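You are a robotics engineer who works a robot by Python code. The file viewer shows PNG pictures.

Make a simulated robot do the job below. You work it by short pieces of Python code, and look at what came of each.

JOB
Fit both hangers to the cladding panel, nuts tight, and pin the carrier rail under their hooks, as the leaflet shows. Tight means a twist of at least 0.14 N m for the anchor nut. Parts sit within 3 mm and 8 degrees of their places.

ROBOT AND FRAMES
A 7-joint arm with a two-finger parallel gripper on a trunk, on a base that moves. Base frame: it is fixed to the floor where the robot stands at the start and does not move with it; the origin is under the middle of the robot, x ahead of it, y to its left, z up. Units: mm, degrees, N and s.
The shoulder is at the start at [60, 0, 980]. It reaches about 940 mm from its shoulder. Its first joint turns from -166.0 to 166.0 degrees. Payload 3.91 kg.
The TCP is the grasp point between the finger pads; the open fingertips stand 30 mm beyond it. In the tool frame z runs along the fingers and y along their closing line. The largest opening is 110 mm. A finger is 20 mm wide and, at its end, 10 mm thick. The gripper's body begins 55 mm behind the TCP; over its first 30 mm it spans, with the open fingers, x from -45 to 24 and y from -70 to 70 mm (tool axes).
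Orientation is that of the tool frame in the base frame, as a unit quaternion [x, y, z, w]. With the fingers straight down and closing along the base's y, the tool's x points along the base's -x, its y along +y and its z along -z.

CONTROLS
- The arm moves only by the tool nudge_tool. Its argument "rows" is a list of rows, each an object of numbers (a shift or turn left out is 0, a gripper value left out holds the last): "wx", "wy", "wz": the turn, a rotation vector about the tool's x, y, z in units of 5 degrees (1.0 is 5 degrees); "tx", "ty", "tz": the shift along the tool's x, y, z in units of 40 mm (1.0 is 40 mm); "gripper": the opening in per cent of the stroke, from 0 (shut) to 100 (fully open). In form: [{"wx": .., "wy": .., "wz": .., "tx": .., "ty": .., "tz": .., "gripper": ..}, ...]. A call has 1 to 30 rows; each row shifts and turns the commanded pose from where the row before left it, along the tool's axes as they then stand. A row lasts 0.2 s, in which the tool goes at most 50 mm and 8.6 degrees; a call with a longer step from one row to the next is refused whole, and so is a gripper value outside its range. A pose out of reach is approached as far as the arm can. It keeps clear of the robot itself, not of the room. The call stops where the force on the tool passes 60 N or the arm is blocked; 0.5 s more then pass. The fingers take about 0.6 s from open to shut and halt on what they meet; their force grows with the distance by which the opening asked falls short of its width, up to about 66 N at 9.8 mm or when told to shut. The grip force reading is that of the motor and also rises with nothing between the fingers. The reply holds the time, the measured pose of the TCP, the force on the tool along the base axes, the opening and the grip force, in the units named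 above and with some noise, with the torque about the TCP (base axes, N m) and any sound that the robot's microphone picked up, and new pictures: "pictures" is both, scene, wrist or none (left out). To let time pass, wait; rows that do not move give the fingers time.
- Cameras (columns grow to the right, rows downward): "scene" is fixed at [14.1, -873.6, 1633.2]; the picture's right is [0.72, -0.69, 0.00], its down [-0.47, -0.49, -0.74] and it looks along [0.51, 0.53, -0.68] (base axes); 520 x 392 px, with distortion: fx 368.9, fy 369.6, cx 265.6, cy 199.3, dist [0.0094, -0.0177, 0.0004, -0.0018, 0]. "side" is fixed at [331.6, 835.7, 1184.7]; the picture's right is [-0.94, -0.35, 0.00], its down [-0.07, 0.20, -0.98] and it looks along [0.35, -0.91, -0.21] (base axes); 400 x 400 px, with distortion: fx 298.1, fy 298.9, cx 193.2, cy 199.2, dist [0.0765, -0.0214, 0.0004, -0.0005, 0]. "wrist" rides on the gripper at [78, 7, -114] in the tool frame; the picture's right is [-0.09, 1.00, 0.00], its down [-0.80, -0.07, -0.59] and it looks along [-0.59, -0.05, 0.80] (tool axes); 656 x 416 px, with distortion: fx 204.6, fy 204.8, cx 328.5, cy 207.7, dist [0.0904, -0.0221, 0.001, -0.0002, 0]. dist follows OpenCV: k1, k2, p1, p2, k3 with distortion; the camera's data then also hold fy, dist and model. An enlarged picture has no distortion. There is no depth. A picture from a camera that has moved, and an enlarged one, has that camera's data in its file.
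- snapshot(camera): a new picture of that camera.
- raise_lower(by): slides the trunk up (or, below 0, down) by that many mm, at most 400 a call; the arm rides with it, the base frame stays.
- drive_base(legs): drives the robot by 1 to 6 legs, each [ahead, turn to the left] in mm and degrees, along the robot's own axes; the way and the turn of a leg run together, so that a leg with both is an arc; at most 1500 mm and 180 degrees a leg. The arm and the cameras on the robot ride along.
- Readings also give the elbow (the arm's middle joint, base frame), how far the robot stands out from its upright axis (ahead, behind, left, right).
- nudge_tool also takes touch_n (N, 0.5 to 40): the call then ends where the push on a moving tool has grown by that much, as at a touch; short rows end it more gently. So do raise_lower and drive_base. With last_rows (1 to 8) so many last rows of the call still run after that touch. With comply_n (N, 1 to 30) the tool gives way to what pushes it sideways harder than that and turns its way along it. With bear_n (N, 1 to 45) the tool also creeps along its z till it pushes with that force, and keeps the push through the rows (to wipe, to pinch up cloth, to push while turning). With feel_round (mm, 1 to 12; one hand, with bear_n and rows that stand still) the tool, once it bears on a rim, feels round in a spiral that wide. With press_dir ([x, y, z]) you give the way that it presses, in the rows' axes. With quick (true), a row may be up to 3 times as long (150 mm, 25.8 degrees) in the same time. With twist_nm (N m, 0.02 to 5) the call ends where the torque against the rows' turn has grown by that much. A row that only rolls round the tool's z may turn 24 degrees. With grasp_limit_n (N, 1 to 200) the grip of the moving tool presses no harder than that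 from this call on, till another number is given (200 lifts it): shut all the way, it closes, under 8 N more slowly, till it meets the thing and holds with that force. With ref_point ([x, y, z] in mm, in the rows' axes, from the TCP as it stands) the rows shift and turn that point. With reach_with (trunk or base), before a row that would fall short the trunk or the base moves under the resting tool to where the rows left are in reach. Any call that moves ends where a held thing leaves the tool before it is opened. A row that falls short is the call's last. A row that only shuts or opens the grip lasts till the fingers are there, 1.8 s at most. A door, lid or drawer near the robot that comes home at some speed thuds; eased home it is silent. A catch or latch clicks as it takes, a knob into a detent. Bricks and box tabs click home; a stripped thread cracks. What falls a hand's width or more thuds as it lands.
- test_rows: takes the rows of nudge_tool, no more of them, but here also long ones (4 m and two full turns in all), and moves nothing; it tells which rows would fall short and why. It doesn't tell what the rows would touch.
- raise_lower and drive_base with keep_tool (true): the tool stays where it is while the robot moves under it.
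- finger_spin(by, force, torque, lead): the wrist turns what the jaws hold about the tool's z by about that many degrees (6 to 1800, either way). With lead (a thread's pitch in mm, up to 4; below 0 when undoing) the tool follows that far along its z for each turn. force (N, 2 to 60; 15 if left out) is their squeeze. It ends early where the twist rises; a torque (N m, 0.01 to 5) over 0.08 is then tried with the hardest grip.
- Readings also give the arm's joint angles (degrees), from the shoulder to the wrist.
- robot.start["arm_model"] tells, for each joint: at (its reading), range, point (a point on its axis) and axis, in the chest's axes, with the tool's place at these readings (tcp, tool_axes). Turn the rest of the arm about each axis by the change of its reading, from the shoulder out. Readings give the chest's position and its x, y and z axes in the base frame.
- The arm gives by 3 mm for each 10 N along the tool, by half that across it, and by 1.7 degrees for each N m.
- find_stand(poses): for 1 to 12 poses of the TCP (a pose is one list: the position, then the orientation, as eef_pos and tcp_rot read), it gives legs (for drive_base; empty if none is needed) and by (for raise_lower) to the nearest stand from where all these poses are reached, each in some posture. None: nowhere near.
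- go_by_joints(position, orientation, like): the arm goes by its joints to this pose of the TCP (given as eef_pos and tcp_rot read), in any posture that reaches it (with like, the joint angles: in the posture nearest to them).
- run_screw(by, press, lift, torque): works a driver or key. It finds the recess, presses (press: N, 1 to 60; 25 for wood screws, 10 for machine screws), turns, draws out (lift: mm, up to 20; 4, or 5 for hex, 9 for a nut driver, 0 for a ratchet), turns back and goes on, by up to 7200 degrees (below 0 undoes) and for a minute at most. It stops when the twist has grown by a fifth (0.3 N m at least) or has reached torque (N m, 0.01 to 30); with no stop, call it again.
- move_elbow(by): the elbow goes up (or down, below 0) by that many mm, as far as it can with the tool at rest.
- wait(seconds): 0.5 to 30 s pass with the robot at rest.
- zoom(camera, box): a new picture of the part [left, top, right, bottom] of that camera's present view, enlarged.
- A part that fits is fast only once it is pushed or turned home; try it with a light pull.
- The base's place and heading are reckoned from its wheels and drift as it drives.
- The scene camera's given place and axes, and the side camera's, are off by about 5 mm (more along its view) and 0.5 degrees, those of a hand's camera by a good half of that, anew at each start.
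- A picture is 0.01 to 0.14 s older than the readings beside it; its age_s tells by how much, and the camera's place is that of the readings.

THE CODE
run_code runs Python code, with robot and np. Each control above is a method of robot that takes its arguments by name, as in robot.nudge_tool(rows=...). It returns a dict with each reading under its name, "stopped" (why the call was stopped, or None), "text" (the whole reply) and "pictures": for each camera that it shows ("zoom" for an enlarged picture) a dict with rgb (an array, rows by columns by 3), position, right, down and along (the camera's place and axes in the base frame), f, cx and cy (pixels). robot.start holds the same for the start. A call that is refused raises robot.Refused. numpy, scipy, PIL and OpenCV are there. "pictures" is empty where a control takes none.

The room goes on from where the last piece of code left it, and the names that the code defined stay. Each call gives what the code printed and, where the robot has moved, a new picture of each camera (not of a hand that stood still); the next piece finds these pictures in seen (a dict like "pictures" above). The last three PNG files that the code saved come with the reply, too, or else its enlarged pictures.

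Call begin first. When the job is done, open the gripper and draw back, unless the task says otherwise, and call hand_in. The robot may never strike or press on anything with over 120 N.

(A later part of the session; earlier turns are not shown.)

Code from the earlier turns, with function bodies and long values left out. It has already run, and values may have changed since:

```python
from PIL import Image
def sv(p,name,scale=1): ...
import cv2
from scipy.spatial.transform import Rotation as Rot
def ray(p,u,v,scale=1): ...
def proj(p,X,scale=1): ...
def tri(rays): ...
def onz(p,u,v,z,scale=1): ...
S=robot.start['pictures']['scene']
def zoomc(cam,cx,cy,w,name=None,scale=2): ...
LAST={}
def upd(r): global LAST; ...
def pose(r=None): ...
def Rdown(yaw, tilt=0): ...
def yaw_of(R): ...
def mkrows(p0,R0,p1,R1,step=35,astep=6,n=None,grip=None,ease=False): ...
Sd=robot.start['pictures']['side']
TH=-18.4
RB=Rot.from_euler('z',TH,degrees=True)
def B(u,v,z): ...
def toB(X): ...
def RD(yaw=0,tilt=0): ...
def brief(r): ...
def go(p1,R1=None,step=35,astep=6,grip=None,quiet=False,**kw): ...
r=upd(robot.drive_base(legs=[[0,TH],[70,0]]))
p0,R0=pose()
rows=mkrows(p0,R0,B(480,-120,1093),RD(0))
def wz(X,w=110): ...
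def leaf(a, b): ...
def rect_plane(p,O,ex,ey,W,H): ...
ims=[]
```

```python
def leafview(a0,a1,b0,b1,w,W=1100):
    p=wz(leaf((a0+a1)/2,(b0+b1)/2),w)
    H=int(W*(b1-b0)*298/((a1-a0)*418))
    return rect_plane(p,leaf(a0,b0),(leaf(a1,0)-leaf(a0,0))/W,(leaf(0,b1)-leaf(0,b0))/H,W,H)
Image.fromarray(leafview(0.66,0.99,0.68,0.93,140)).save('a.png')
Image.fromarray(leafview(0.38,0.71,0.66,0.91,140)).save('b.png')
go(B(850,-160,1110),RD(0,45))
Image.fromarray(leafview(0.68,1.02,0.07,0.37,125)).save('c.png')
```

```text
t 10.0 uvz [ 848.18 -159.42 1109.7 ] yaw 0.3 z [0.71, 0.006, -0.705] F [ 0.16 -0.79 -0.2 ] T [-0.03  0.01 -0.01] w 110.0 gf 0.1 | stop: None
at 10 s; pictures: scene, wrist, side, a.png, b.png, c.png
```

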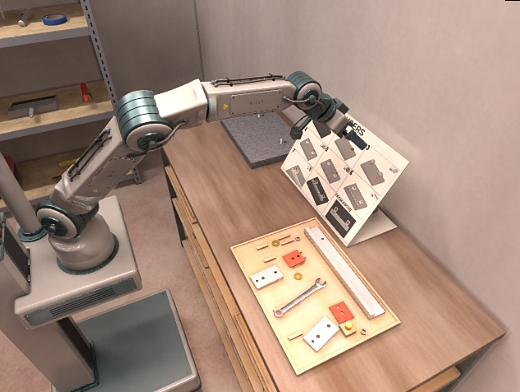

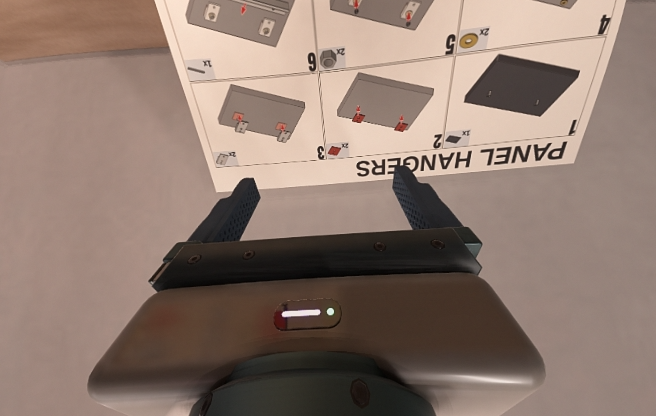

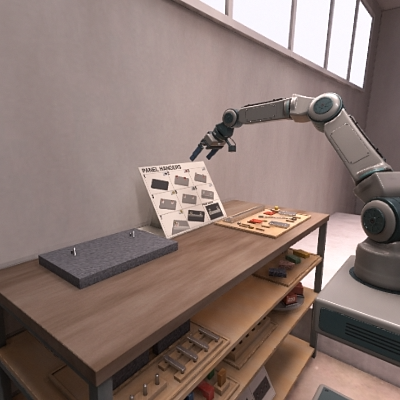

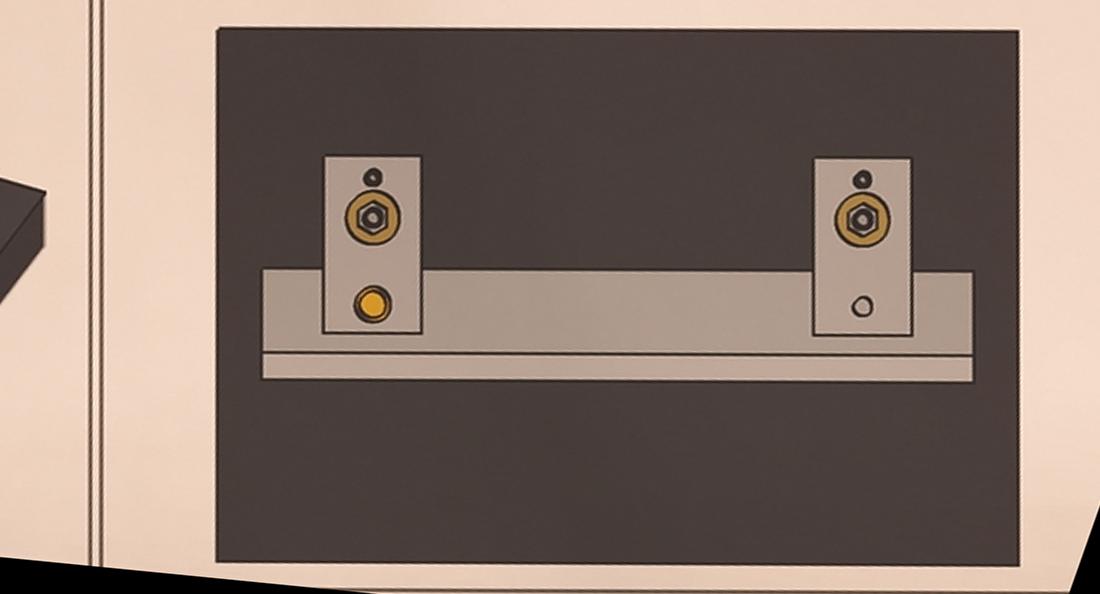

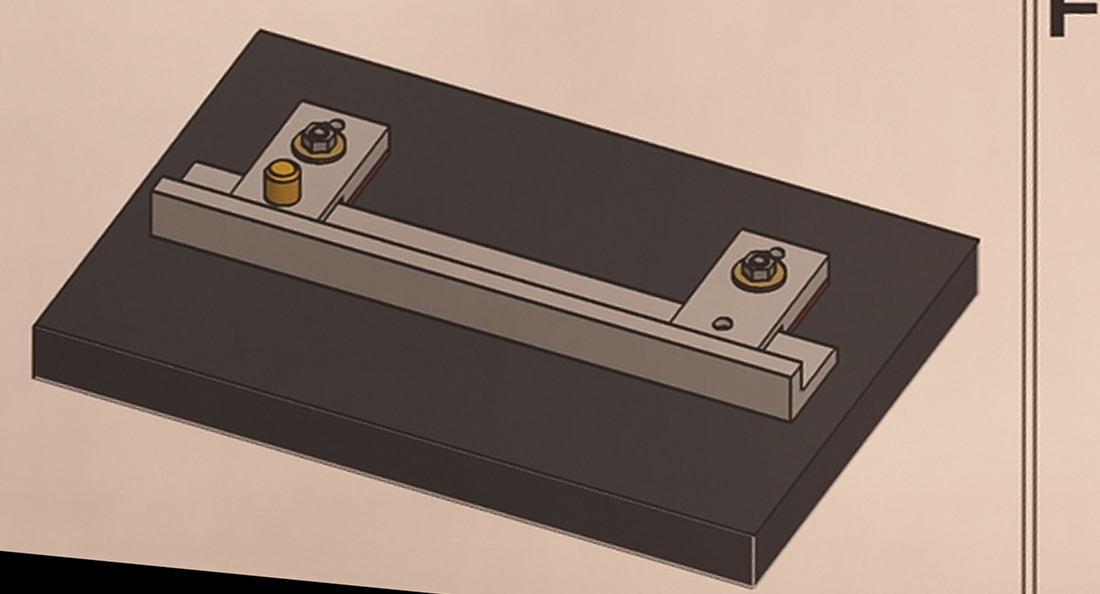

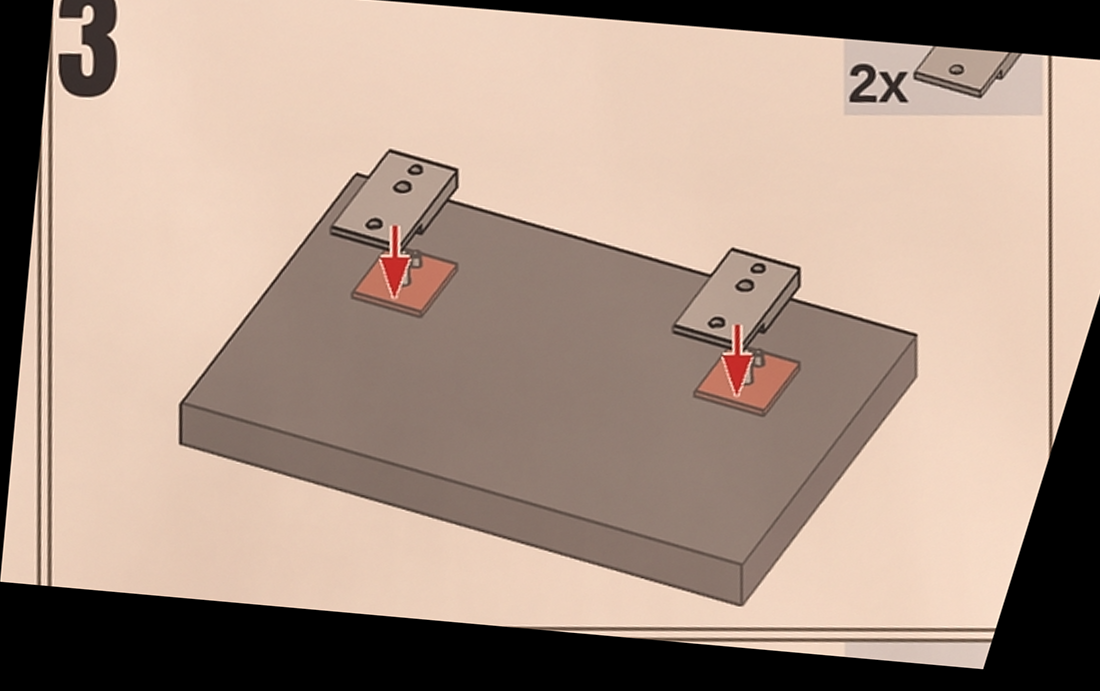

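```python
go(B(680,-200,1100),RD(0,10))
go(B(680,-280,960),RD(0,0))
print(LAST['text'])
def topview(p,u0,v0,z,size=100,W=900,H=None):
    # ortho view on plane z; up = +u, left = +v ; size = width in mm
    H=H or W; s=size/W
    O=B(u0+s*(H-1)/2,v0+s*(W-1)/2,z)
    return rect_plane(p,O,B(0,-s,0),B(-s,0,0),W,H)
p=zoomc('wrist',330,120,380)
Image.fromarray(topview(p,640,-300,805,400,1200,900)).save('a.png')
```

```text
t 11.6 uvz [ 681.7  -200.68 1102.9 ] yaw -0.3 z [0.171, -0.007, -0.985] F [ 0.85 -0.03 -0.1 ] T [-0.01  0.02  0.01] w 110.0 gf 0.0 | stop: None
t 13.0 uvz [ 680.13 -278.35  957.6 ] yaw 0.1 z [-0.001, 0.006, -1.0] F [ 0.1   0.66 -0.1 ] T [-0.02 -0.04  0.  ] w 110.0 gf 0.1 | stop: None
time: 13.0
eef_pos: [557.5, -478.8, 957.6]
tcp_rot: [0.159, 0.987, 0.003, 0.0]
wrist_force: [0.3, 0.6, -0.1]
wrist_torque: [-0.03, -0.03, 0.0]
grip_width: 110.0
finger_force: 0.1
joint angles: [46.7, 45.0, 37.3, 69.4, -26.2, 74.0, -11.2]
elbow: [264.6, -296.1, 1225.9]
joints allow a turn about the tool's z of: [210.0, -180.0]
trunk travel left (down, up): [-425.0, 185.0]
robot x, y, heading: [66.5, -23.3, -18.8]
stands out: [657.0, 256.0, 258.0, 344.0]
chest position: [66.4, -22.4, 979.6]
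chest axes: [[0.9462, -0.3235, 0.0002], [0.3235, 0.9462, -0.0002], [-0.0001, 0.0002, 1.0]]
at 13 s; pictures: scene, wrist, side, a.png
```

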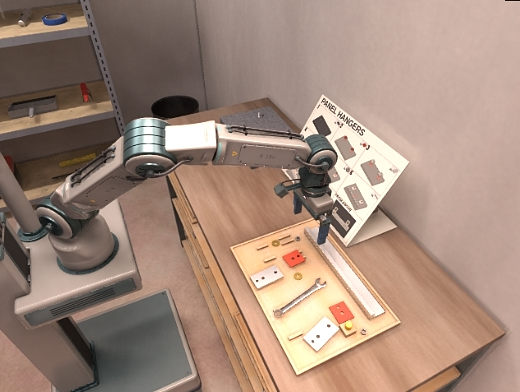

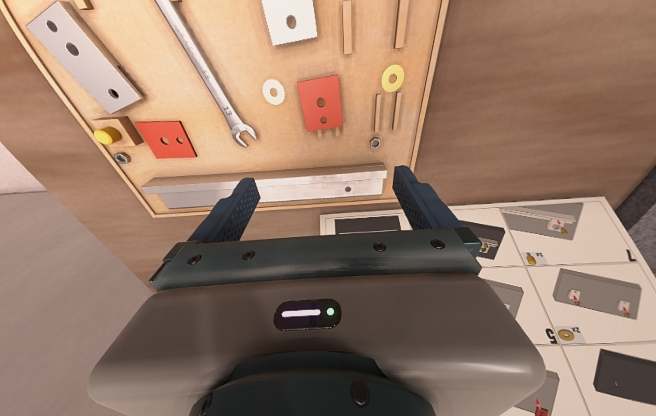

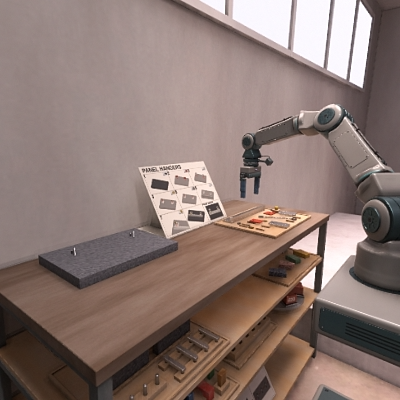

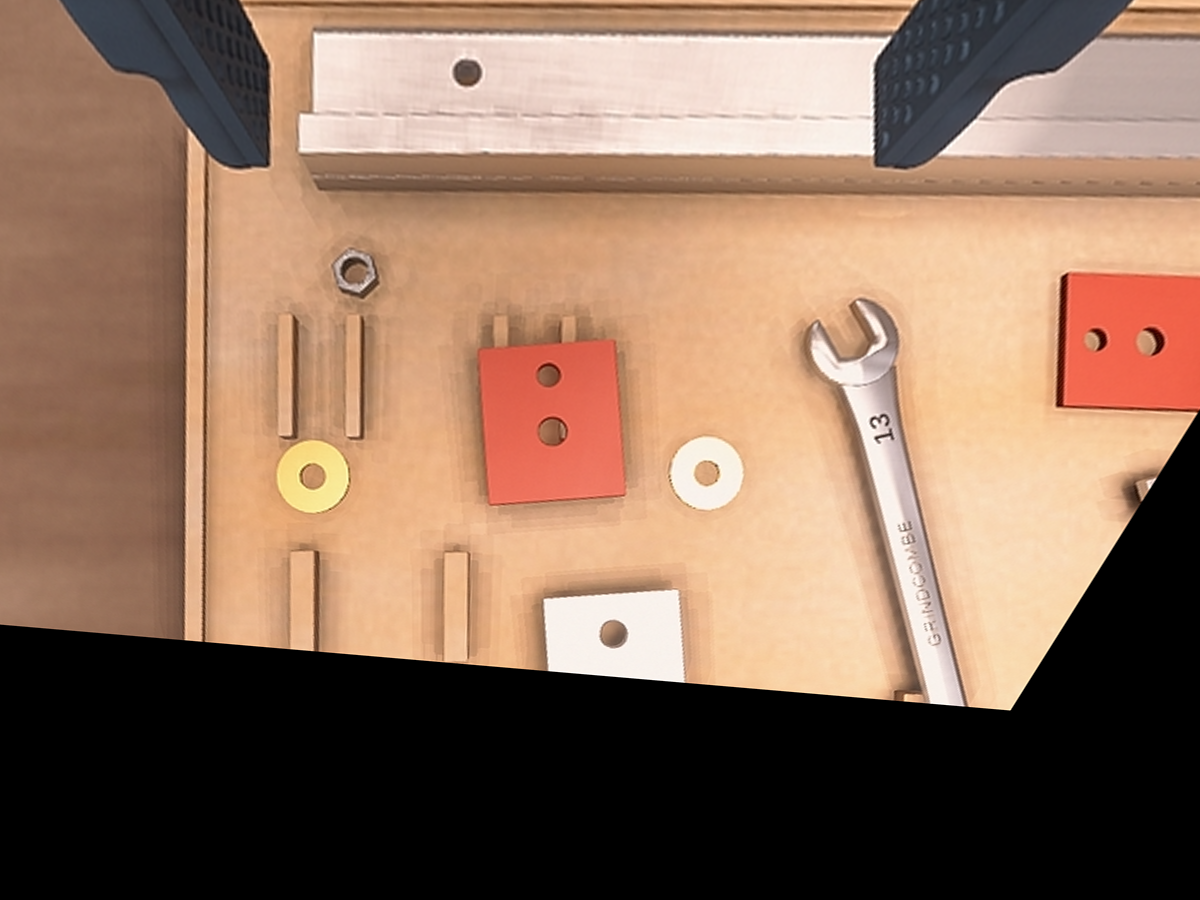

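```python
def camR(p): return np.stack([p['right'],p['down'],p['along']],1)
for i in range(5):
    r=robot.snapshot(camera='wrist'); p=r['pictures']['wrist']
    print(p['position'],p['right']*1000,p['along']*1000,list(r.keys()))
for i in range(4):
    r=upd(robot.wait(seconds=0.5)); print(r['eef_pos'],r['tcp_rot'],r['joint angles'])
    p=robot.snapshot(camera='wrist')['pictures']['wrist']; P,R=pose()
    print(R.inv().apply(p['position']-P), (R.inv().as_matrix()@camR(p)).round(4).tolist())
p=wz(B(640,-305,805),109); sv(p,'a.png',2); print({k:v for k,v in p.items() if k!='rgb'})
p=wz(B(660,-205,805),109); sv(p,'b.png',2)
```

```text
[ 484.8 -448.4 1072.3] [395.5 918.4   5. ] [ 547.1 -231.2 -804.5] ['stopped', 'text', 'taken', 'pictures']
[ 484.8 -448.4 1072.3] [395.5 918.4   5. ] [ 547.1 -231.2 -804.5] ['stopped', 'text', 'taken', 'pictures']
[ 484.8 -448.4 1072.3] [395.5 918.4   5. ] [ 547.1 -231.2 -804.5] ['stopped', 'text', 'taken', 'pictures']
[ 484.8 -448.4 1072.3] [395.5 918.4   5. ] [ 547.1 -231.2 -804.5] ['stopped', 'text', 'taken', 'pictures']
[ 484.8 -448.4 1072.3] [395.5 918.4   5. ] [ 547.1 -231.2 -804.5] ['stopped', 'text', 'taken', 'pictures']
[557.5, -479.1, 957.7] [0.159, 0.987, 0.002, 0.0] [46.7, 44.9, 37.3, 69.5, -26.2, 73.9, -11.1]
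[  78.74    6.77 -114.62] [[-0.0878, -0.8004, -0.5929], [0.9962, -0.0706, -0.0521], [-0.0001, -0.5952, 0.8035]]
[557.5, -479.0, 957.9] [0.159, 0.987, 0.002, 0.0] [46.7, 44.9, 37.3, 69.5, -26.2, 73.9, -11.1]
[  78.74    6.77 -114.52] [[-0.0878, -0.8003, -0.593], [0.9962, -0.0706, -0.0522], [-0.0001, -0.5953, 0.8035]]
[557.5, -479.0, 957.9] [0.159, 0.987, 0.002, 0.0] [46.7, 44.9, 37.3, 69.5, -26.2, 73.9, -11.1]
[  78.74    6.77 -114.52] [[-0.0878, -0.8003, -0.593], [0.9961, -0.0706, -0.0522], [-0.0001, -0.5953, 0.8035]]
[557.5, -479.0, 957.9] [0.159, 0.987, 0.002, 0.0] [46.7, 44.9, 37.3, 69.5, -26.2, 73.9, -11.1]
[  78.74    6.77 -114.52] [[-0.0878, -0.8003, -0.593], [0.9961, -0.0706, -0.0522], [-0.0001, -0.5952, 0.8035]]
{'position': array([ 484.8, -448.3, 1072.5]), 'right': array([0.4 , 0.92, 0.  ]), 'down': array([ 0.74, -0.32,  0.59]), 'along': array([ 0.55, -0.23, -0.8 ]), 'f': 1256.0, 'cx': 486.1, 'cy': 863.5, 'age_s': 0.044}
at 15 s; pictures: scene, wrist, side, a.png, b.png
```

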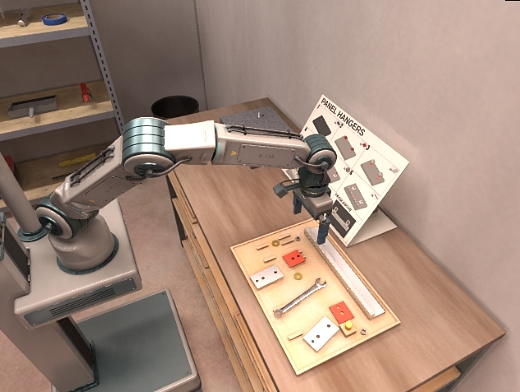

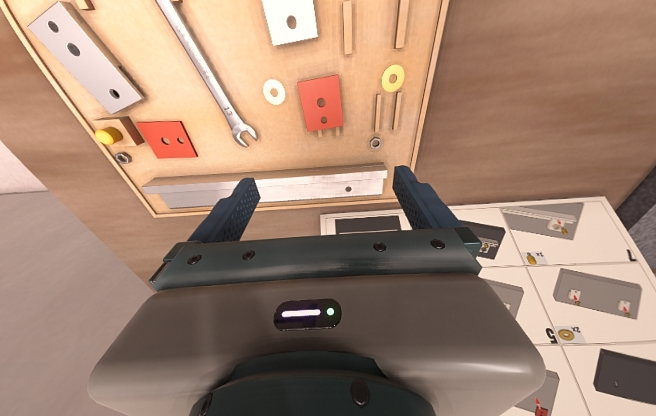

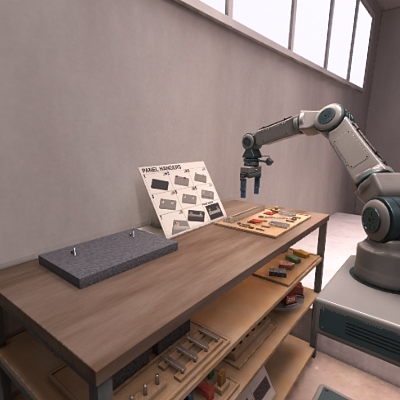

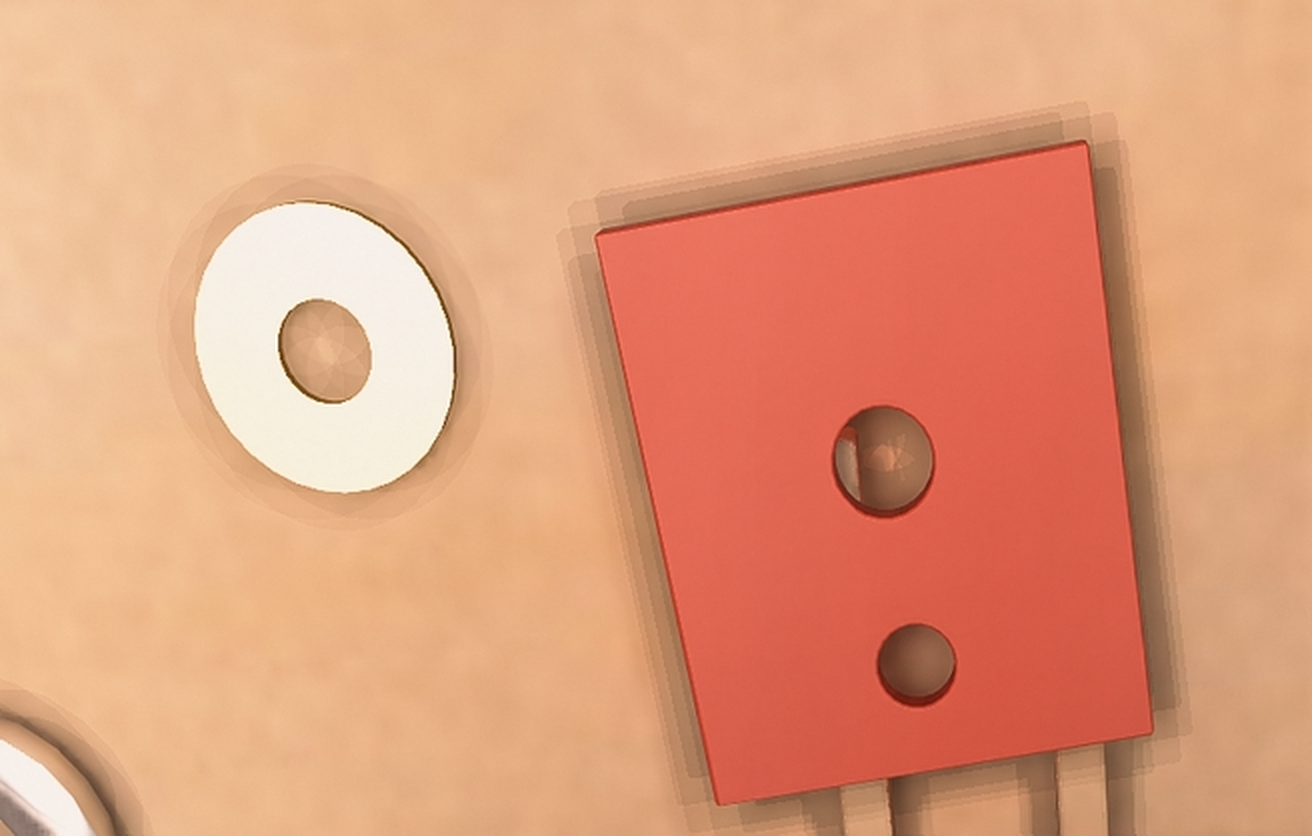

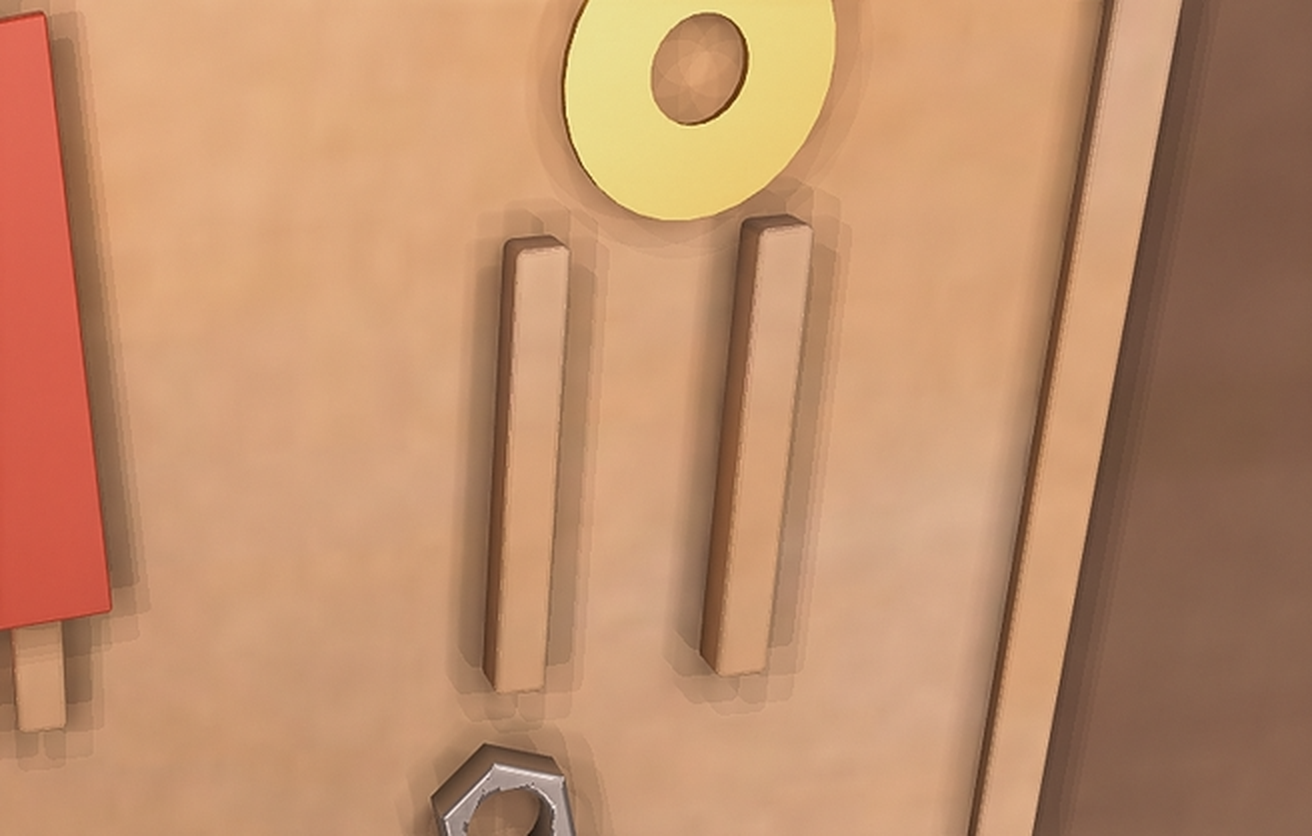

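```python
def settle(t=0.6):
    return upd(robot.wait(seconds=t))
def snap(): return robot.snapshot(camera='wrist')['pictures']['wrist']
def wzoom(X,mm=70,p=None):
    # zoom on point X so that about mm millimetres fit in the picture's height
    p=p or snap()
    c=camR(p).T@(np.array(X)-p['position'])
    uv=proj(p,X)[0]
    w=max(109.4,mm*204.6/c[2]*np.linalg.norm(c)/c[2]*656/416)
    return zoomc('wrist',uv[0],uv[1],min(w,656))
FE={'pad1':B(646,-284,808),'w1':B(631,-204,803),'w2':B(632,-335,803)}
CAL=[]
def calview(tcp,R):
    go(tcp,R,quiet=True); r=settle(); p=snap()
    d={'r':r,'full':p}
    for k,X in FE.items():
        uv=proj(p,X)[0]
        if 20<uv[0]<636 and 20<uv[1]<225: d[k]=wzoom(X,75 if k=='pad1' else 45,p)
    CAL.append(d); P,Rr=pose()
    print(len(CAL)-1,toB(P),round(yaw_of(RB.inv()*Rr),1),r['stopped'],Rr.inv().apply(p['position']-P),[k for k in d if k in FE],r['joint angles'])
def aim(X,R,loc): return np.array(X)-R.apply(loc)
C=B(640,-284,808)
for yaw,tilt,loc in [(0,0,(20,0,90)),(0,0,(70,0,90)),(0,0,(0,0,150)),(50,0,(20,0,90)),(100,0,(20,0,90)),(150,0,(30,0,100)),(90,0,(60,0,140)),(0,20,(20,0,100)),(0,-20,(20,0,100)),(-50,0,(20,0,90)),(-100,0,(20,0,90)),(-90,20,(40,0,110)),(-40,0,(60,30,130)),(0,0,(20,-40,90))]:
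    R=RD(yaw,tilt); calview(aim(C,R,loc),R)
```

```text
0 [ 659.86 -284.88  898.5 ] 0.1 None [  78.64    6.8  -113.52] ['pad1', 'w1', 'w2'] [49.7, 46.0, 37.0, 78.4, -28.2, 65.0, -9.8]
1 [ 708.78 -284.63  897.5 ] -0.0 None [  77.59    7.55 -114.04] ['pad1', 'w1', 'w2'] [43.2, 52.3, 35.1, 65.1, -29.1, 70.8, -10.0]
2 [ 637.69 -283.19  957.  ] -0.0 None [  76.87    6.32 -113.64] ['pad1', 'w1', 'w2'] [52.8, 39.9, 39.5, 79.9, -26.1, 69.5, -11.2]
3 [ 655.28 -268.59  898.6 ] 50.1 None [  77.65    6.87 -113.29] ['pad1', 'w1', 'w2'] [54.8, 48.3, 47.7, 81.4, -36.8, 66.9, -52.6]
4 [ 635.9  -265.13  898.1 ] 99.8 None [  77.02    7.59 -112.48] ['pad1', 'w1', 'w2'] [61.9, 50.3, 57.8, 86.9, -44.7, 68.0, -96.4]
5 [ 615.18 -267.81  910.  ] 149.8 None [  77.91    6.32 -112.65] ['pad1', 'w1', 'w2'] [69.0, 53.1, 68.1, 90.4, -51.3, 72.2, -142.5]
6 [ 639.15 -222.32  946.6 ] 90.3 None [  79.12    7.59 -112.33] ['pad1', 'w1'] [59.6, 44.6, 59.2, 87.2, -39.9, 71.1, -85.3]
7 [ 624.15 -286.85  907.9 ] 0.1 None [  76.66    8.23 -114.27] ['pad1', 'w1', 'w2'] [63.9, 35.1, 41.6, 100.6, -20.5, 35.5, -16.9]
8 [ 694.17 -281.58  894.1 ] -0.2 None [  80.48    6.1  -114.39] ['pad1', 'w1', 'w2'] [33.3, 61.1, 26.8, 46.2, -28.8, 96.3, -13.8]
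9 [ 653.59 -298.98  898.6 ] -49.8 None [  78.44    5.88 -113.86] ['pad1', 'w1', 'w2'] [43.4, 43.2, 23.3, 78.1, -17.8, 62.6, 31.8]
10 [ 635.12 -304.28  897.9 ] -100.1 None [  77.97    7.41 -115.01] ['pad1', 'w2'] [38.4, 39.6, 12.3, 81.8, -9.1, 59.4, 75.4]
11 [ 640.35 -285.47  925.6 ] -90.0 None [  79.59    6.32 -114.02] ['pad1', 'w2'] [25.5, 33.0, 4.4, 90.2, -26.6, 51.9, 83.4]
12 [ 666.59 -344.4   937.5 ] -40.2 None [  78.25    5.63 -113.09] ['pad1', 'w2'] [44.9, 46.6, 24.4, 64.7, -18.5, 72.2, 17.9]
13 [ 657.6  -244.21  900.1 ] 0.2 None [  76.76    7.17 -112.62] ['pad1', 'w1', 'w2'] [46.1, 42.3, 34.3, 83.8, -25.3, 61.7, -7.4]
at 51 s; pictures: scene, wrist, side, 146_zoom.png, 147_zoom.png, 148_zoom.png
```

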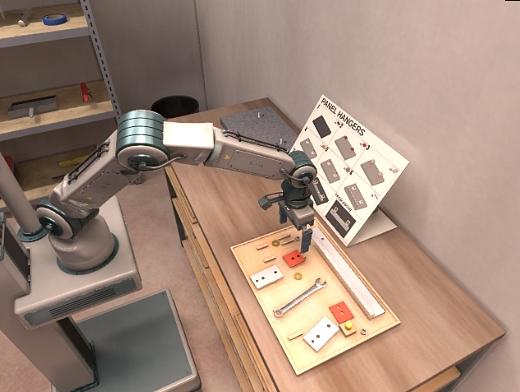

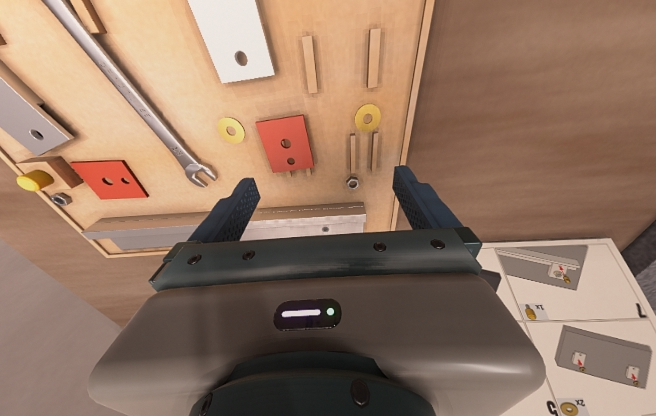

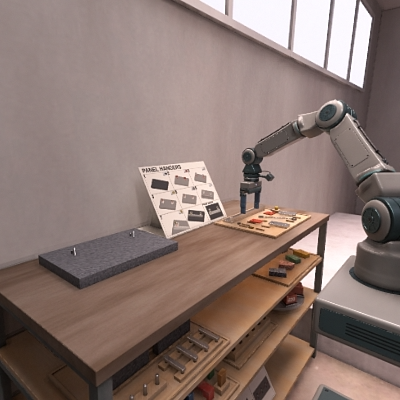

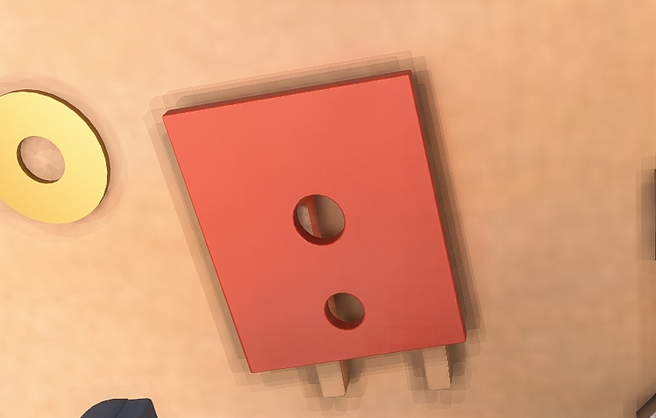

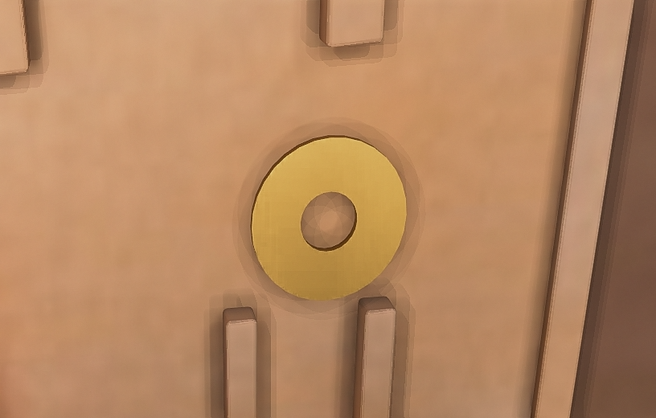

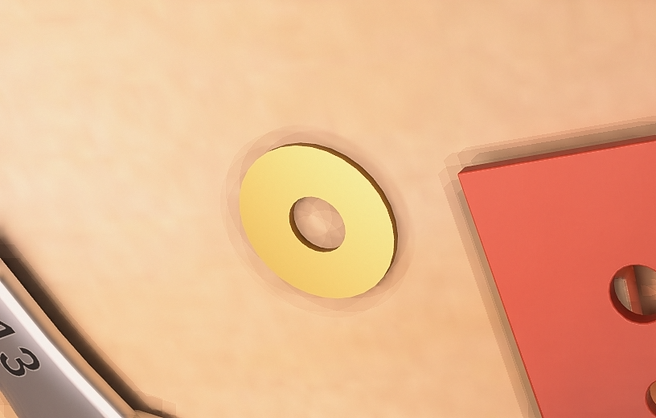

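```python
from scipy.ndimage import map_coordinates, gaussian_filter1d
from scipy.optimize import least_squares
def samp(p,X):
    uv=proj(p,X.reshape(-1,3)); im=p['rgb'].astype(float)
    out=np.stack([map_coordinates(im[...,c],[uv[:,1],uv[:,0]],order=1,mode='nearest') for c in range(3)],-1)
    return out.reshape(X.shape[:-1]+(3,))
def first_edge(prof,thr=18):
    # prof: n x 3, starts on the face; returns index of the first strong colour step
    g=np.linalg.norm(gaussian_filter1d(prof,1.5,axis=0,order=1),axis=1)
    m=g.max(); 
    if m<1.0: return None
    t=max(0.35*m,0.8)
    for i in range(1,len(g)-1):
        if g[i]>t and g[i]>=g[i-1] and g[i]>=g[i+1]:
            den=g[i-1]-2*g[i]+g[i+1]
            return i+(0.5*(g[i-1]-g[i+1])/den if den<0 else 0)
    return None
def fitcircle(p,c,rad,face_out,rng=1.5,ex=np.array([1.,0,0]),ey=np.array([0,1.,0]),angs=None,iters=3,fixr=False):
    c=np.array(c,float)
    if angs is None: angs=np.linspace(0,2*np.pi,72,endpoint=False)
    for it in range(iters):
        ts=np.arange(-rng,rng,0.05); 
        if face_out: ts=ts[::-1]
        D=np.outer(np.cos(angs),ex)+np.outer(np.sin(angs),ey)
        P=samp(p,c+D[:,None,:]*(rad+ts)[None,:,None])
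        pts=[]
        for a,pr in zip(angs,P):
            i=first_edge(pr)
            if i is not None:
                rr=rad+np.interp(i,np.arange(len(ts)),ts); pts.append([rr*np.cos(a),rr*np.sin(a)])
        pts=np.array(pts)
        f=least_squares(lambda q:np.hypot(pts[:,0]-q[0],pts[:,1]-q[1])-(rad if fixr else q[2]),[0,0,rad],loss='cauchy',f_scale=0.08)
        c=c+f.x[0]*ex+f.x[1]*ey
        if not fixr: rad=f.x[2]
        rng=max(0.7,rng*0.6)
    return c,rad,float(np.median(np.abs(f.fun)))
def coarse_circle(p,c,rads,half=6,s=0.15):
    # best centre of concentric circles by edge strength, in the horizontal plane through c
    n=int((max(rads)+half+2)/s); xs=np.arange(-n,n+1)*s
    X=np.array(c)+np.stack(list(np.meshgrid(xs,xs))+[np.zeros((2*n+1,2*n+1))],-1)
    I=cv2.GaussianBlur(samp(p,X).astype(np.float32),(0,0),1.5)
    G=np.sqrt((cv2.Sobel(I,-1,1,0)**2+cv2.Sobel(I,-1,0,1)**2).sum(-1)); G=np.minimum(G,np.percentile(G,93))
    m=int((max(rads)+1)/s); T=np.zeros((2*m+1,2*m+1),np.float32)
    for r_ in rads: cv2.circle(T,(m,m),int(round(r_/s)),1,3)
    M=cv2.matchTemplate(G,T,cv2.TM_CCOEFF); j,i=np.unravel_index(M.argmax(),M.shape)
    return np.array(c)+[xs[i+m],xs[j+m],0]
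OBS=[]
for i,d in enumerate(CAL):
    s=''
    for k,pk,X,rads in [('h1','pad1',B(646,-284,808),[4.7]),('h2','pad1',B(664.5,-283,808),[3.8]),('w1','w1',B(631,-204,803),[4.3,12]),('w2','w2',B(632,-335,803),[4.3,12])]:
        if pk not in d: continue
        p=d[pk]; c=coarse_circle(p,X,rads,7)
        c,r_,e=fitcircle(p,c,rads[0],True)
        if len(rads)>1:
            c2,r2,e2=fitcircle(p,c,rads[1],False); s+=' (%.2f %.2f)'%(r2,np.linalg.norm(c2-c)); c=(c+c2)/2
        s+=' %s %s r%.2f e%.2f |'%(k,toB(c)[:2],r_,e)
        if e<0.1: OBS.append((i,k,p,c))
    print(i,s)
print(CAL[0]['pad1']['rgb'].shape)
```

```text
0  h1 [ 647.12 -284.52] r4.95 e0.03 | h2 [ 665.83 -283.21] r4.03 e0.02 | (12.16 0.00) w1 [ 632.15 -204.1 ] r4.43 e0.01 | (12.17 0.00) w2 [ 633.06 -336.73] r4.42 e0.01 |
1  h1 [ 645.59 -283.97] r4.96 e0.03 | h2 [ 664.24 -282.68] r4.03 e0.03 | (12.14 0.01) w1 [ 631.87 -203.64] r4.43 e0.01 | (12.13 0.01) w2 [ 632.83 -335.99] r4.40 e0.01 |
2  h1 [ 648.37 -285.63] r4.90 e0.03 | h2 [ 666.93 -284.32] r4.00 e0.03 | (12.11 0.00) w1 [ 633.27 -205.55] r4.41 e0.02 | (12.13 0.01) w2 [ 634.38 -337.65] r4.41 e0.02 |
3  h1 [ 647.42 -277.13] r4.95 e0.03 | h2 [ 666.03 -275.79] r4.02 e0.02 | (12.13 0.01) w1 [ 632.89 -198.03] r4.43 e0.03 | (12.11 0.01) w2 [ 633.81 -330.36] r4.41 e0.01 |
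Traceback (most recent call last):
  File "code14", line 53, in <module>
    c,r_,e=fitcircle(p,c,rads[0],True)
           ~~~~~~~~~^^^^^^^^^^^^^^^^^^
  File "code14", line 32, in fitcircle
    f=least_squares(lambda q:np.hypot(pts[:,0]-q[0],pts[:,1]-q[1])-(rad if fixr else q[2]),[0,0,rad],loss='cauchy',f_scale=0.08)
  File "code14", line 32, in <lambda>
    f=least_squares(lambda q:np.hypot(pts[:,0]-q[0],pts[:,1]-q[1])-(rad if fixr else q[2]),[0,0,rad],loss='cauchy',f_scale=0.08)
                                      ~~~^^^^^
IndexError: too many indices for array: array is 1-dimensional, but 2 were indexed
at 51 s; pictures: none, as the robot has not moved
```

```python
OBS=[]
for i,d in enumerate(CAL):
    s=''
    for k,pk,X,rads in [('w1','w1',B(631,-204,803),[4.4,12.1]),('w2','w2',B(632,-335,803),[4.4,12.1]),('h1','pad1',B(646,-284,808),[4.95]),('h2','pad1',B(664.5,-283,808),[4.0])]:
        if pk not in d: continue
        try:
            p=d[pk]
            if k[0]=='w':
                c=coarse_circle(p,X,rads,18); off=c-X
            else: c=coarse_circle(p,X+off,rads,5)
            c,r_,e=fitcircle(p,c,rads[0],True)
            if len(rads)>1:
                c2,r2,e2=fitcircle(p,c,rads[1],False); s+=' (%.2f %.2f)'%(r2,np.linalg.norm(c2-c)); c=(c+c2)/2
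            s+=' %s %s r%.2f e%.2f |'%(k,toB(c)[:2],r_,e)
            if e<0.1 and abs(r_-rads[0])<0.3: OBS.append((i,k,p,c))
        except Exception as ex: s+=' %s fail'%k
    print(i,s)
print(CAL[0]['pad1']['rgb'].shape)
keys=['h1','h2','w1','w2']
RM=np.array([[-0.0878,-0.8003,-0.593],[0.9961,-0.0706,-0.0522],[-0.0001,-0.5952,0.8035]]); TM=np.array([78.0,6.9,-113.6])
def resid(q,mode):
    dR=Rot.from_rotvec(q[:3]*1e-3).as_matrix(); dt=q[3:6]; out=[]
    for i,k,p,c in OBS:
        Rc=camR(p); o=np.array(p['position']); m=Rc.T@(c-o); m=m/m[2]
        if mode=='eef':
            P,R=pose(CAL[i]['r']); o=P+R.apply(TM)
        X=q[6+3*keys.index(k):9+3*keys.index(k)]
        y=(Rc@dR).T@(X-(o+Rc@dt))
        out+=list((y/y[2]-m)[:2]*y[2])
    return np.array(out)
q0=np.r_[np.zeros(6),B(646,-284,808),B(664.5,-283,808),B(631,-204,803),B(632,-335,803)]
for mode in ['cam','eef']:
    f=least_squares(resid,q0,args=(mode,),loss='soft_l1',f_scale=0.3)
    print(mode,'rot mrad',f.x[:3],'t',f.x[3:6],'rms',np.sqrt(np.mean(f.fun**2)),[toB(f.x[6+3*j:9+3*j]) for j in range(4)])
    print([(o[0],o[1],f.fun[2*j:2*j+2].round(2).tolist()) for j,o in enumerate(OBS)])
```

```text
0  (12.16 0.00) w1 [ 632.15 -204.1 ] r4.43 e0.01 | (12.17 0.00) w2 [ 633.06 -336.73] r4.42 e0.01 | h1 [ 647.12 -284.52] r4.95 e0.03 | h2 [ 665.83 -283.21] r4.03 e0.02 |
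1  (12.14 0.01) w1 [ 631.87 -203.64] r4.43 e0.01 | (12.13 0.01) w2 [ 632.83 -335.99] r4.40 e0.01 | h1 [ 645.59 -283.97] r4.96 e0.03 | h2 [ 664.24 -282.68] r4.03 e0.03 |
2  (12.11 0.00) w1 [ 633.27 -205.55] r4.41 e0.02 | (12.13 0.01) w2 [ 634.38 -337.65] r4.41 e0.02 | h1 [ 648.37 -285.63] r4.90 e0.03 | h2 [ 666.93 -284.32] r4.00 e0.03 |
3  (12.13 0.01) w1 [ 632.89 -198.04] r4.43 e0.03 | (12.11 0.01) w2 [ 633.81 -330.36] r4.41 e0.01 | h1 [ 647.42 -277.13] r4.95 e0.03 | h2 [ 666.03 -275.79] r4.02 e0.02 |
4  (12.14 0.01) w1 [ 627.9  -193.03] r4.43 e0.02 | (12.12 0.01) w2 [ 629.07 -325.5 ] r4.40 e0.01 | h1 [ 641.52 -271.67] r4.96 e0.03 | h2 [ 660.13 -270.33] r4.03 e0.03 |
5  (12.18 0.01) w1 [ 622.52 -192.32] r4.42 e0.02 | (12.15 0.01) w2 [ 623.58 -324.92] r4.41 e0.01 | h1 [ 635.16 -271.77] r4.97 e0.02 | h2 [ 653.78 -270.48] r4.05 e0.02 |
6  (12.08 0.02) w1 [ 629.04 -194.44] r4.44 e0.04 | h1 [ 642.73 -273.87] r4.95 e0.02 | h2 [ 661.19 -272.55] r4.02 e0.02 |
7  (12.36 0.00) w1 [ 637.92 -202.57] r4.51 e0.01 | (12.16 0.23) w2 [ 638.57 -337.3 ] r4.53 e0.03 | h1 [ 655.58 -284.35] r4.99 e0.04 | h2 [ 674.78 -283.04] r4.07 e0.03 |
8  (12.09 0.01) w1 [ 628.03 -204.61] r4.40 e0.01 | (12.09 0.00) w2 [ 628.76 -336.43] r4.38 e0.01 | h1 [ 640.91 -284.66] r4.98 e0.02 | h2 [ 659.4 -283.4] r4.05 e0.02 |
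9  (12.16 0.01) w1 [ 626.62 -207.44] r4.42 e0.01 | (12.20 0.01) w2 [ 627.6  -340.37] r4.44 e0.02 | h1 [ 640.89 -288.99] r4.94 e0.03 | h2 [ 659.6  -287.73] r4.00 e0.03 |
10  (12.27 0.01) w2 [ 621.81 -338.55] r4.46 e0.02 | h1 [ 633.94 -287.08] r4.97 e0.04 | h2 [ 652.74 -285.78] r4.05 e0.03 |
11  (12.30 0.00) w2 [ 621.69 -341.94] r4.49 e0.03 | h1 [ 634.1  -291.96] r4.95 e0.02 | h2 [ 652.99 -290.64] r4.02 e0.03 |
12  (12.11 0.02) w2 [ 628.41 -339.51] r4.40 e0.02 | h1 [ 641.36 -287.31] r4.95 e0.02 | h2 [ 659.87 -285.99] r4.01 e0.02 |
13  (12.16 0.00) w1 [ 633.48 -204.16] r4.44 e0.01 | (12.15 0.01) w2 [ 634.44 -336.76] r4.43 e0.01 | h1 [ 648.55 -285.6 ] r4.96 e0.03 | h2 [ 667.29 -284.34] r4.05 e0.03 |
(418, 656, 3)
cam rot mrad [ 2.82 13.97  9.76] t [ -0.16   0.96 -10.4 ] rms 0.6173230112553139 [array([ 639.18, -280.26,  823.95]), array([ 657.2 , -279.03,  824.03]), array([ 626.1 , -200.82,  814.68]), array([ 626.82, -331.75,  814.08])]
[(0, 'w1', [-0.05, 0.03]), (0, 'w2', [0.29, 0.17]), (0, 'h1', [0.36, -0.0]), (0, 'h2', [0.32, 0.01]), (1, 'w1', [-0.55, -0.03]), (1, 'w2', [-0.62, -0.36]), (1, 'h1', [-0.29, -0.28]), (1, 'h2', [-0.3, -0.22]), (2, 'w1', [0.3, -1.04]), (2, 'w2', [0.01, -0.99]), (2, 'h1', [0.25, -1.07]), (2, 'h2', [0.2, -1.02]), (3, 'w1', [0.04, 0.22]), (3, 'w2', [0.32, 0.31]), (3, 'h1', [0.45, 0.23]), (3, 'h2', [0.35, 0.34]), (4, 'w1', [-0.94, 0.5]), (4, 'w2', [-0.49, 0.11]), (4, 'h1', [-0.37, 0.08]), (4, 'h2', [-0.48, 0.14]), (5, 'w1', [0.12, 0.25]), (5, 'w2', [0.46, -0.37]), (5, 'h1', [0.94, -0.25]), (5, 'h2', [0.92, -0.25]), (6, 'w1', [-1.68, 0.63]), (6, 'h1', [-1.23, 0.23]), (6, 'h2', [-1.36, 0.23]), (7, 'w1', [-0.47, -0.15]), (7, 'w2', [-0.13, 0.07]), (7, 'h1', [-0.11, -0.36]), (7, 'h2', [-0.23, -0.37]), (8, 'w1', [-0.32, -0.08]), (8, 'w2', [0.1, 0.44]), (8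, 'h1', [0.21, 0.09]), (8, 'h2', [0.32, 0.09]), (9, 'w1', [0.3, 0.18]), (9, 'w2', [0.22, -0.1]), (9, 'h1', [0.24, 0.02]), (9, 'h2', [0.21, -0.06]), (10, 'w2', [-0.41, -0.41]), (10, 'h1', [-0.15, 0.25]), (10, 'h2', [-0.27, 0.25]), (11, 'w2', [0.3, 1.82]), (11, 'h1', [0.72, 2.28]), (11, 'h2', [0.6, 2.31]), (12, 'w2', [0.05, 0.01]), (12, 'h1', [0.19, 0.16]), (12, 'h2', [0.14, 0.2]), (13, 'w1', [-0.11, -1.14]), (13, 'w2', [-0.99, -0.92]), (13, 'h1', [-0.4, -1.04]), (13, 'h2', [-0.38, -0.95])]
eef rot mrad [ 2.91  5.52 -0.27] t [ 2.36 -1.98 -6.34] rms 0.5182914454740738 [array([ 639.3 , -280.22,  819.63]), array([ 657.24, -278.9 ,  819.73]), array([ 625.79, -201.15,  809.92]), array([ 627.13, -332.  ,  809.48])]
[(0, 'w1', [-0.04, -0.45]), (0, 'w2', [-0.18, -0.42]), (0, 'h1', [0.02, -0.34]), (0, 'h2', [0.02, -0.32]), (1, 'w1', [0.43, 0.25]), (1, 'w2', [-0.01, 0.22]), (1, 'h1', [0.37, 0.31]), (1, 'h2', [0.39, 0.36]), (2, 'w1', [0.26, 0.49]), (2, 'w2', [0.14, 0.32]), (2, 'h1', [0.31, 0.46]), (2, 'h2', [0.28, 0.44]), (3, 'w1', [-0.07, 0.67]), (3, 'w2', [0.0, 0.63]), (3, 'h1', [0.15, 0.81]), (3, 'h2', [0.13, 0.83]), (4, 'w1', [-0.2, 0.5]), (4, 'w2', [-0.01, 0.83]), (4, 'h1', [0.07, 0.83]), (4, 'h2', [0.15, 0.85]), (5, 'w1', [0.2, -0.44]), (5, 'w2', [0.08, -0.5]), (5, 'h1', [0.24, -0.29]), (5, 'h2', [0.26, -0.21]), (6, 'w1', [-0.41, -1.14]), (6, 'h1', [-0.25, -1.19]), (6, 'h2', [-0.28, -1.19]), (7, 'w1', [1.35, -0.1]), (7, 'w2', [0.78, 0.01]), (7, 'h1', [1.15, 0.0]), (7, 'h2', [1.16, 0.04]), (8, 'w1', [-0.54, -0.51]), (8, 'w2', [-1.16, -0.06]), (8, 'h1', [-0.7, -0.27]), (8, 'h2', [-0.62, -0.17]), (9, 'w1', [-0.86, -0.12]), (9, 'w2', [-0.92, -0.14]), (9, 'h1', [-0.89, -0.04]), (9, 'h2', [-0.87, -0.07]), (10, 'w2', [0.21, 0.53]), (10, 'h1', [0.22, 0.73]), (10, 'h2', [0.18, 0.73]), (11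, 'w2', [-0.09, -0.77]), (11, 'h1', [-0.04, -0.77]), (11, 'h2', [0.02, -0.75]), (12, 'w2', [-0.69, 0.1]), (12, 'h1', [-0.5, 0.14]), (12, 'h2', [-0.53, 0.15]), (13, 'w1', [-0.29, -0.12]), (13, 'w2', [0.05, -0.18]), (13, 'h1', [0.06, -0.15]), (13, 'h2', [0.05, -0.23])]
at 51 s; pictures: none, as the robot has not moved
```

```python
U,_,Vt=np.linalg.svd(RM); RM=U@Vt
for i,d in enumerate(CAL):
    P,R=pose(d['r']); p=d['full']
    dr=Rot.from_matrix(camR(p)@RM.T@R.inv().as_matrix()).as_rotvec()*1e3
    Rt=camR(p)@RM.T
    print(i,'drot',toB(dr),'dpos',toB(p['position']-Rt@TM-P),'chest',d['r']['chest position'],d['r']['chest axes'][2],d['r']['robot x, y, heading'])
```

```text
0 drot [-0.53  0.42 -1.36] dpos [-0.7  -0.27 -0.1 ] chest [67.3, -22.5, 978.9] [0.0, -0.0001, 1.0] [66.5, -23.3, -18.8]
1 drot [-0.63  2.53 -0.43] dpos [0.12 0.55 0.24] chest [67.3, -22.5, 978.9] [0.0001, -0.0001, 1.0] [66.5, -23.3, -18.8]
2 drot [-2.93  2.81  0.86] dpos [ 0.82 -0.85 -0.16] chest [65.3, -22.1, 980.6] [0.0, -0.0001, 1.0] [66.5, -23.3, -18.8]
3 drot [-3.98  2.26 -1.15] dpos [ 0.06 -0.27 -0.65] chest [65.3, -22.1, 981.0] [0.0, -0.0001, 1.0] [66.5, -23.3, -18.8]
4 drot [-0.05 -0.63  0.07] dpos [-0.79  0.84 -1.14] chest [67.5, -22.7, 982.2] [0.0, -0.0001, 1.0] [66.5, -23.3, -18.8]
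5 drot [ 0.7  -2.05  0.49] dpos [ 0.43  0.59 -1.05] chest [66.9, -22.8, 980.6] [0.0, -0.0001, 1.0] [66.5, -23.3, -18.8]
6 drot [-1.5  -3.6   0.52] dpos [-0.31 -1.3  -1.37] chest [67.9, -22.7, 980.6] [0.0, -0.0001, 1.0] [66.5, -23.3, -18.8]
7 drot [-0.52  1.84 -0.62] dpos [0.88 1.21 0.89] chest [67.9, -22.7, 980.6] [0.0, -0.0001, 1.0] [66.5, -23.3, -18.8]
8 drot [ 0.99  2.17 -1.6 ] dpos [-2.36 -0.71  1.51] chest [67.9, -22.7, 980.6] [0.0001, -0.0001, 1.0] [66.5, -23.3, -18.8]
9 drot [-4.06  1.66 -0.92] dpos [-1.31 -0.83  0.45] chest [65.5, -22.6, 980.8] [0.0, -0.0001, 1.0] [66.5, -23.3, -18.8]
10 drot [ 1.28 -0.85  0.13] dpos [0.6  0.03 1.29] chest [65.9, -21.9, 978.8] [0.0, -0.0001, 1.0] [66.5, -23.3, -18.8]
11 drot [ 1.78  0.94 -1.9 ] dpos [-0.87  1.78 -0.36] chest [65.9, -21.8, 978.8] [0.0001, 0.0, 1.0] [66.5, -23.3, -18.8]
12 drot [-0.58 -0.1   2.07] dpos [-0.89 -0.76 -0.48] chest [65.9, -21.9, 978.4] [0.0, -0.0001, 1.0] [66.5, -23.3, -18.8]
13 drot [-0.91  1.86  0.83] dpos [ 1.04  0.24 -1.12] chest [65.9, -21.9, 979.0] [0.0, -0.0001, 1.0] [66.5, -23.3, -18.8]
at 51 s; pictures: none, as the robot has not moved
```

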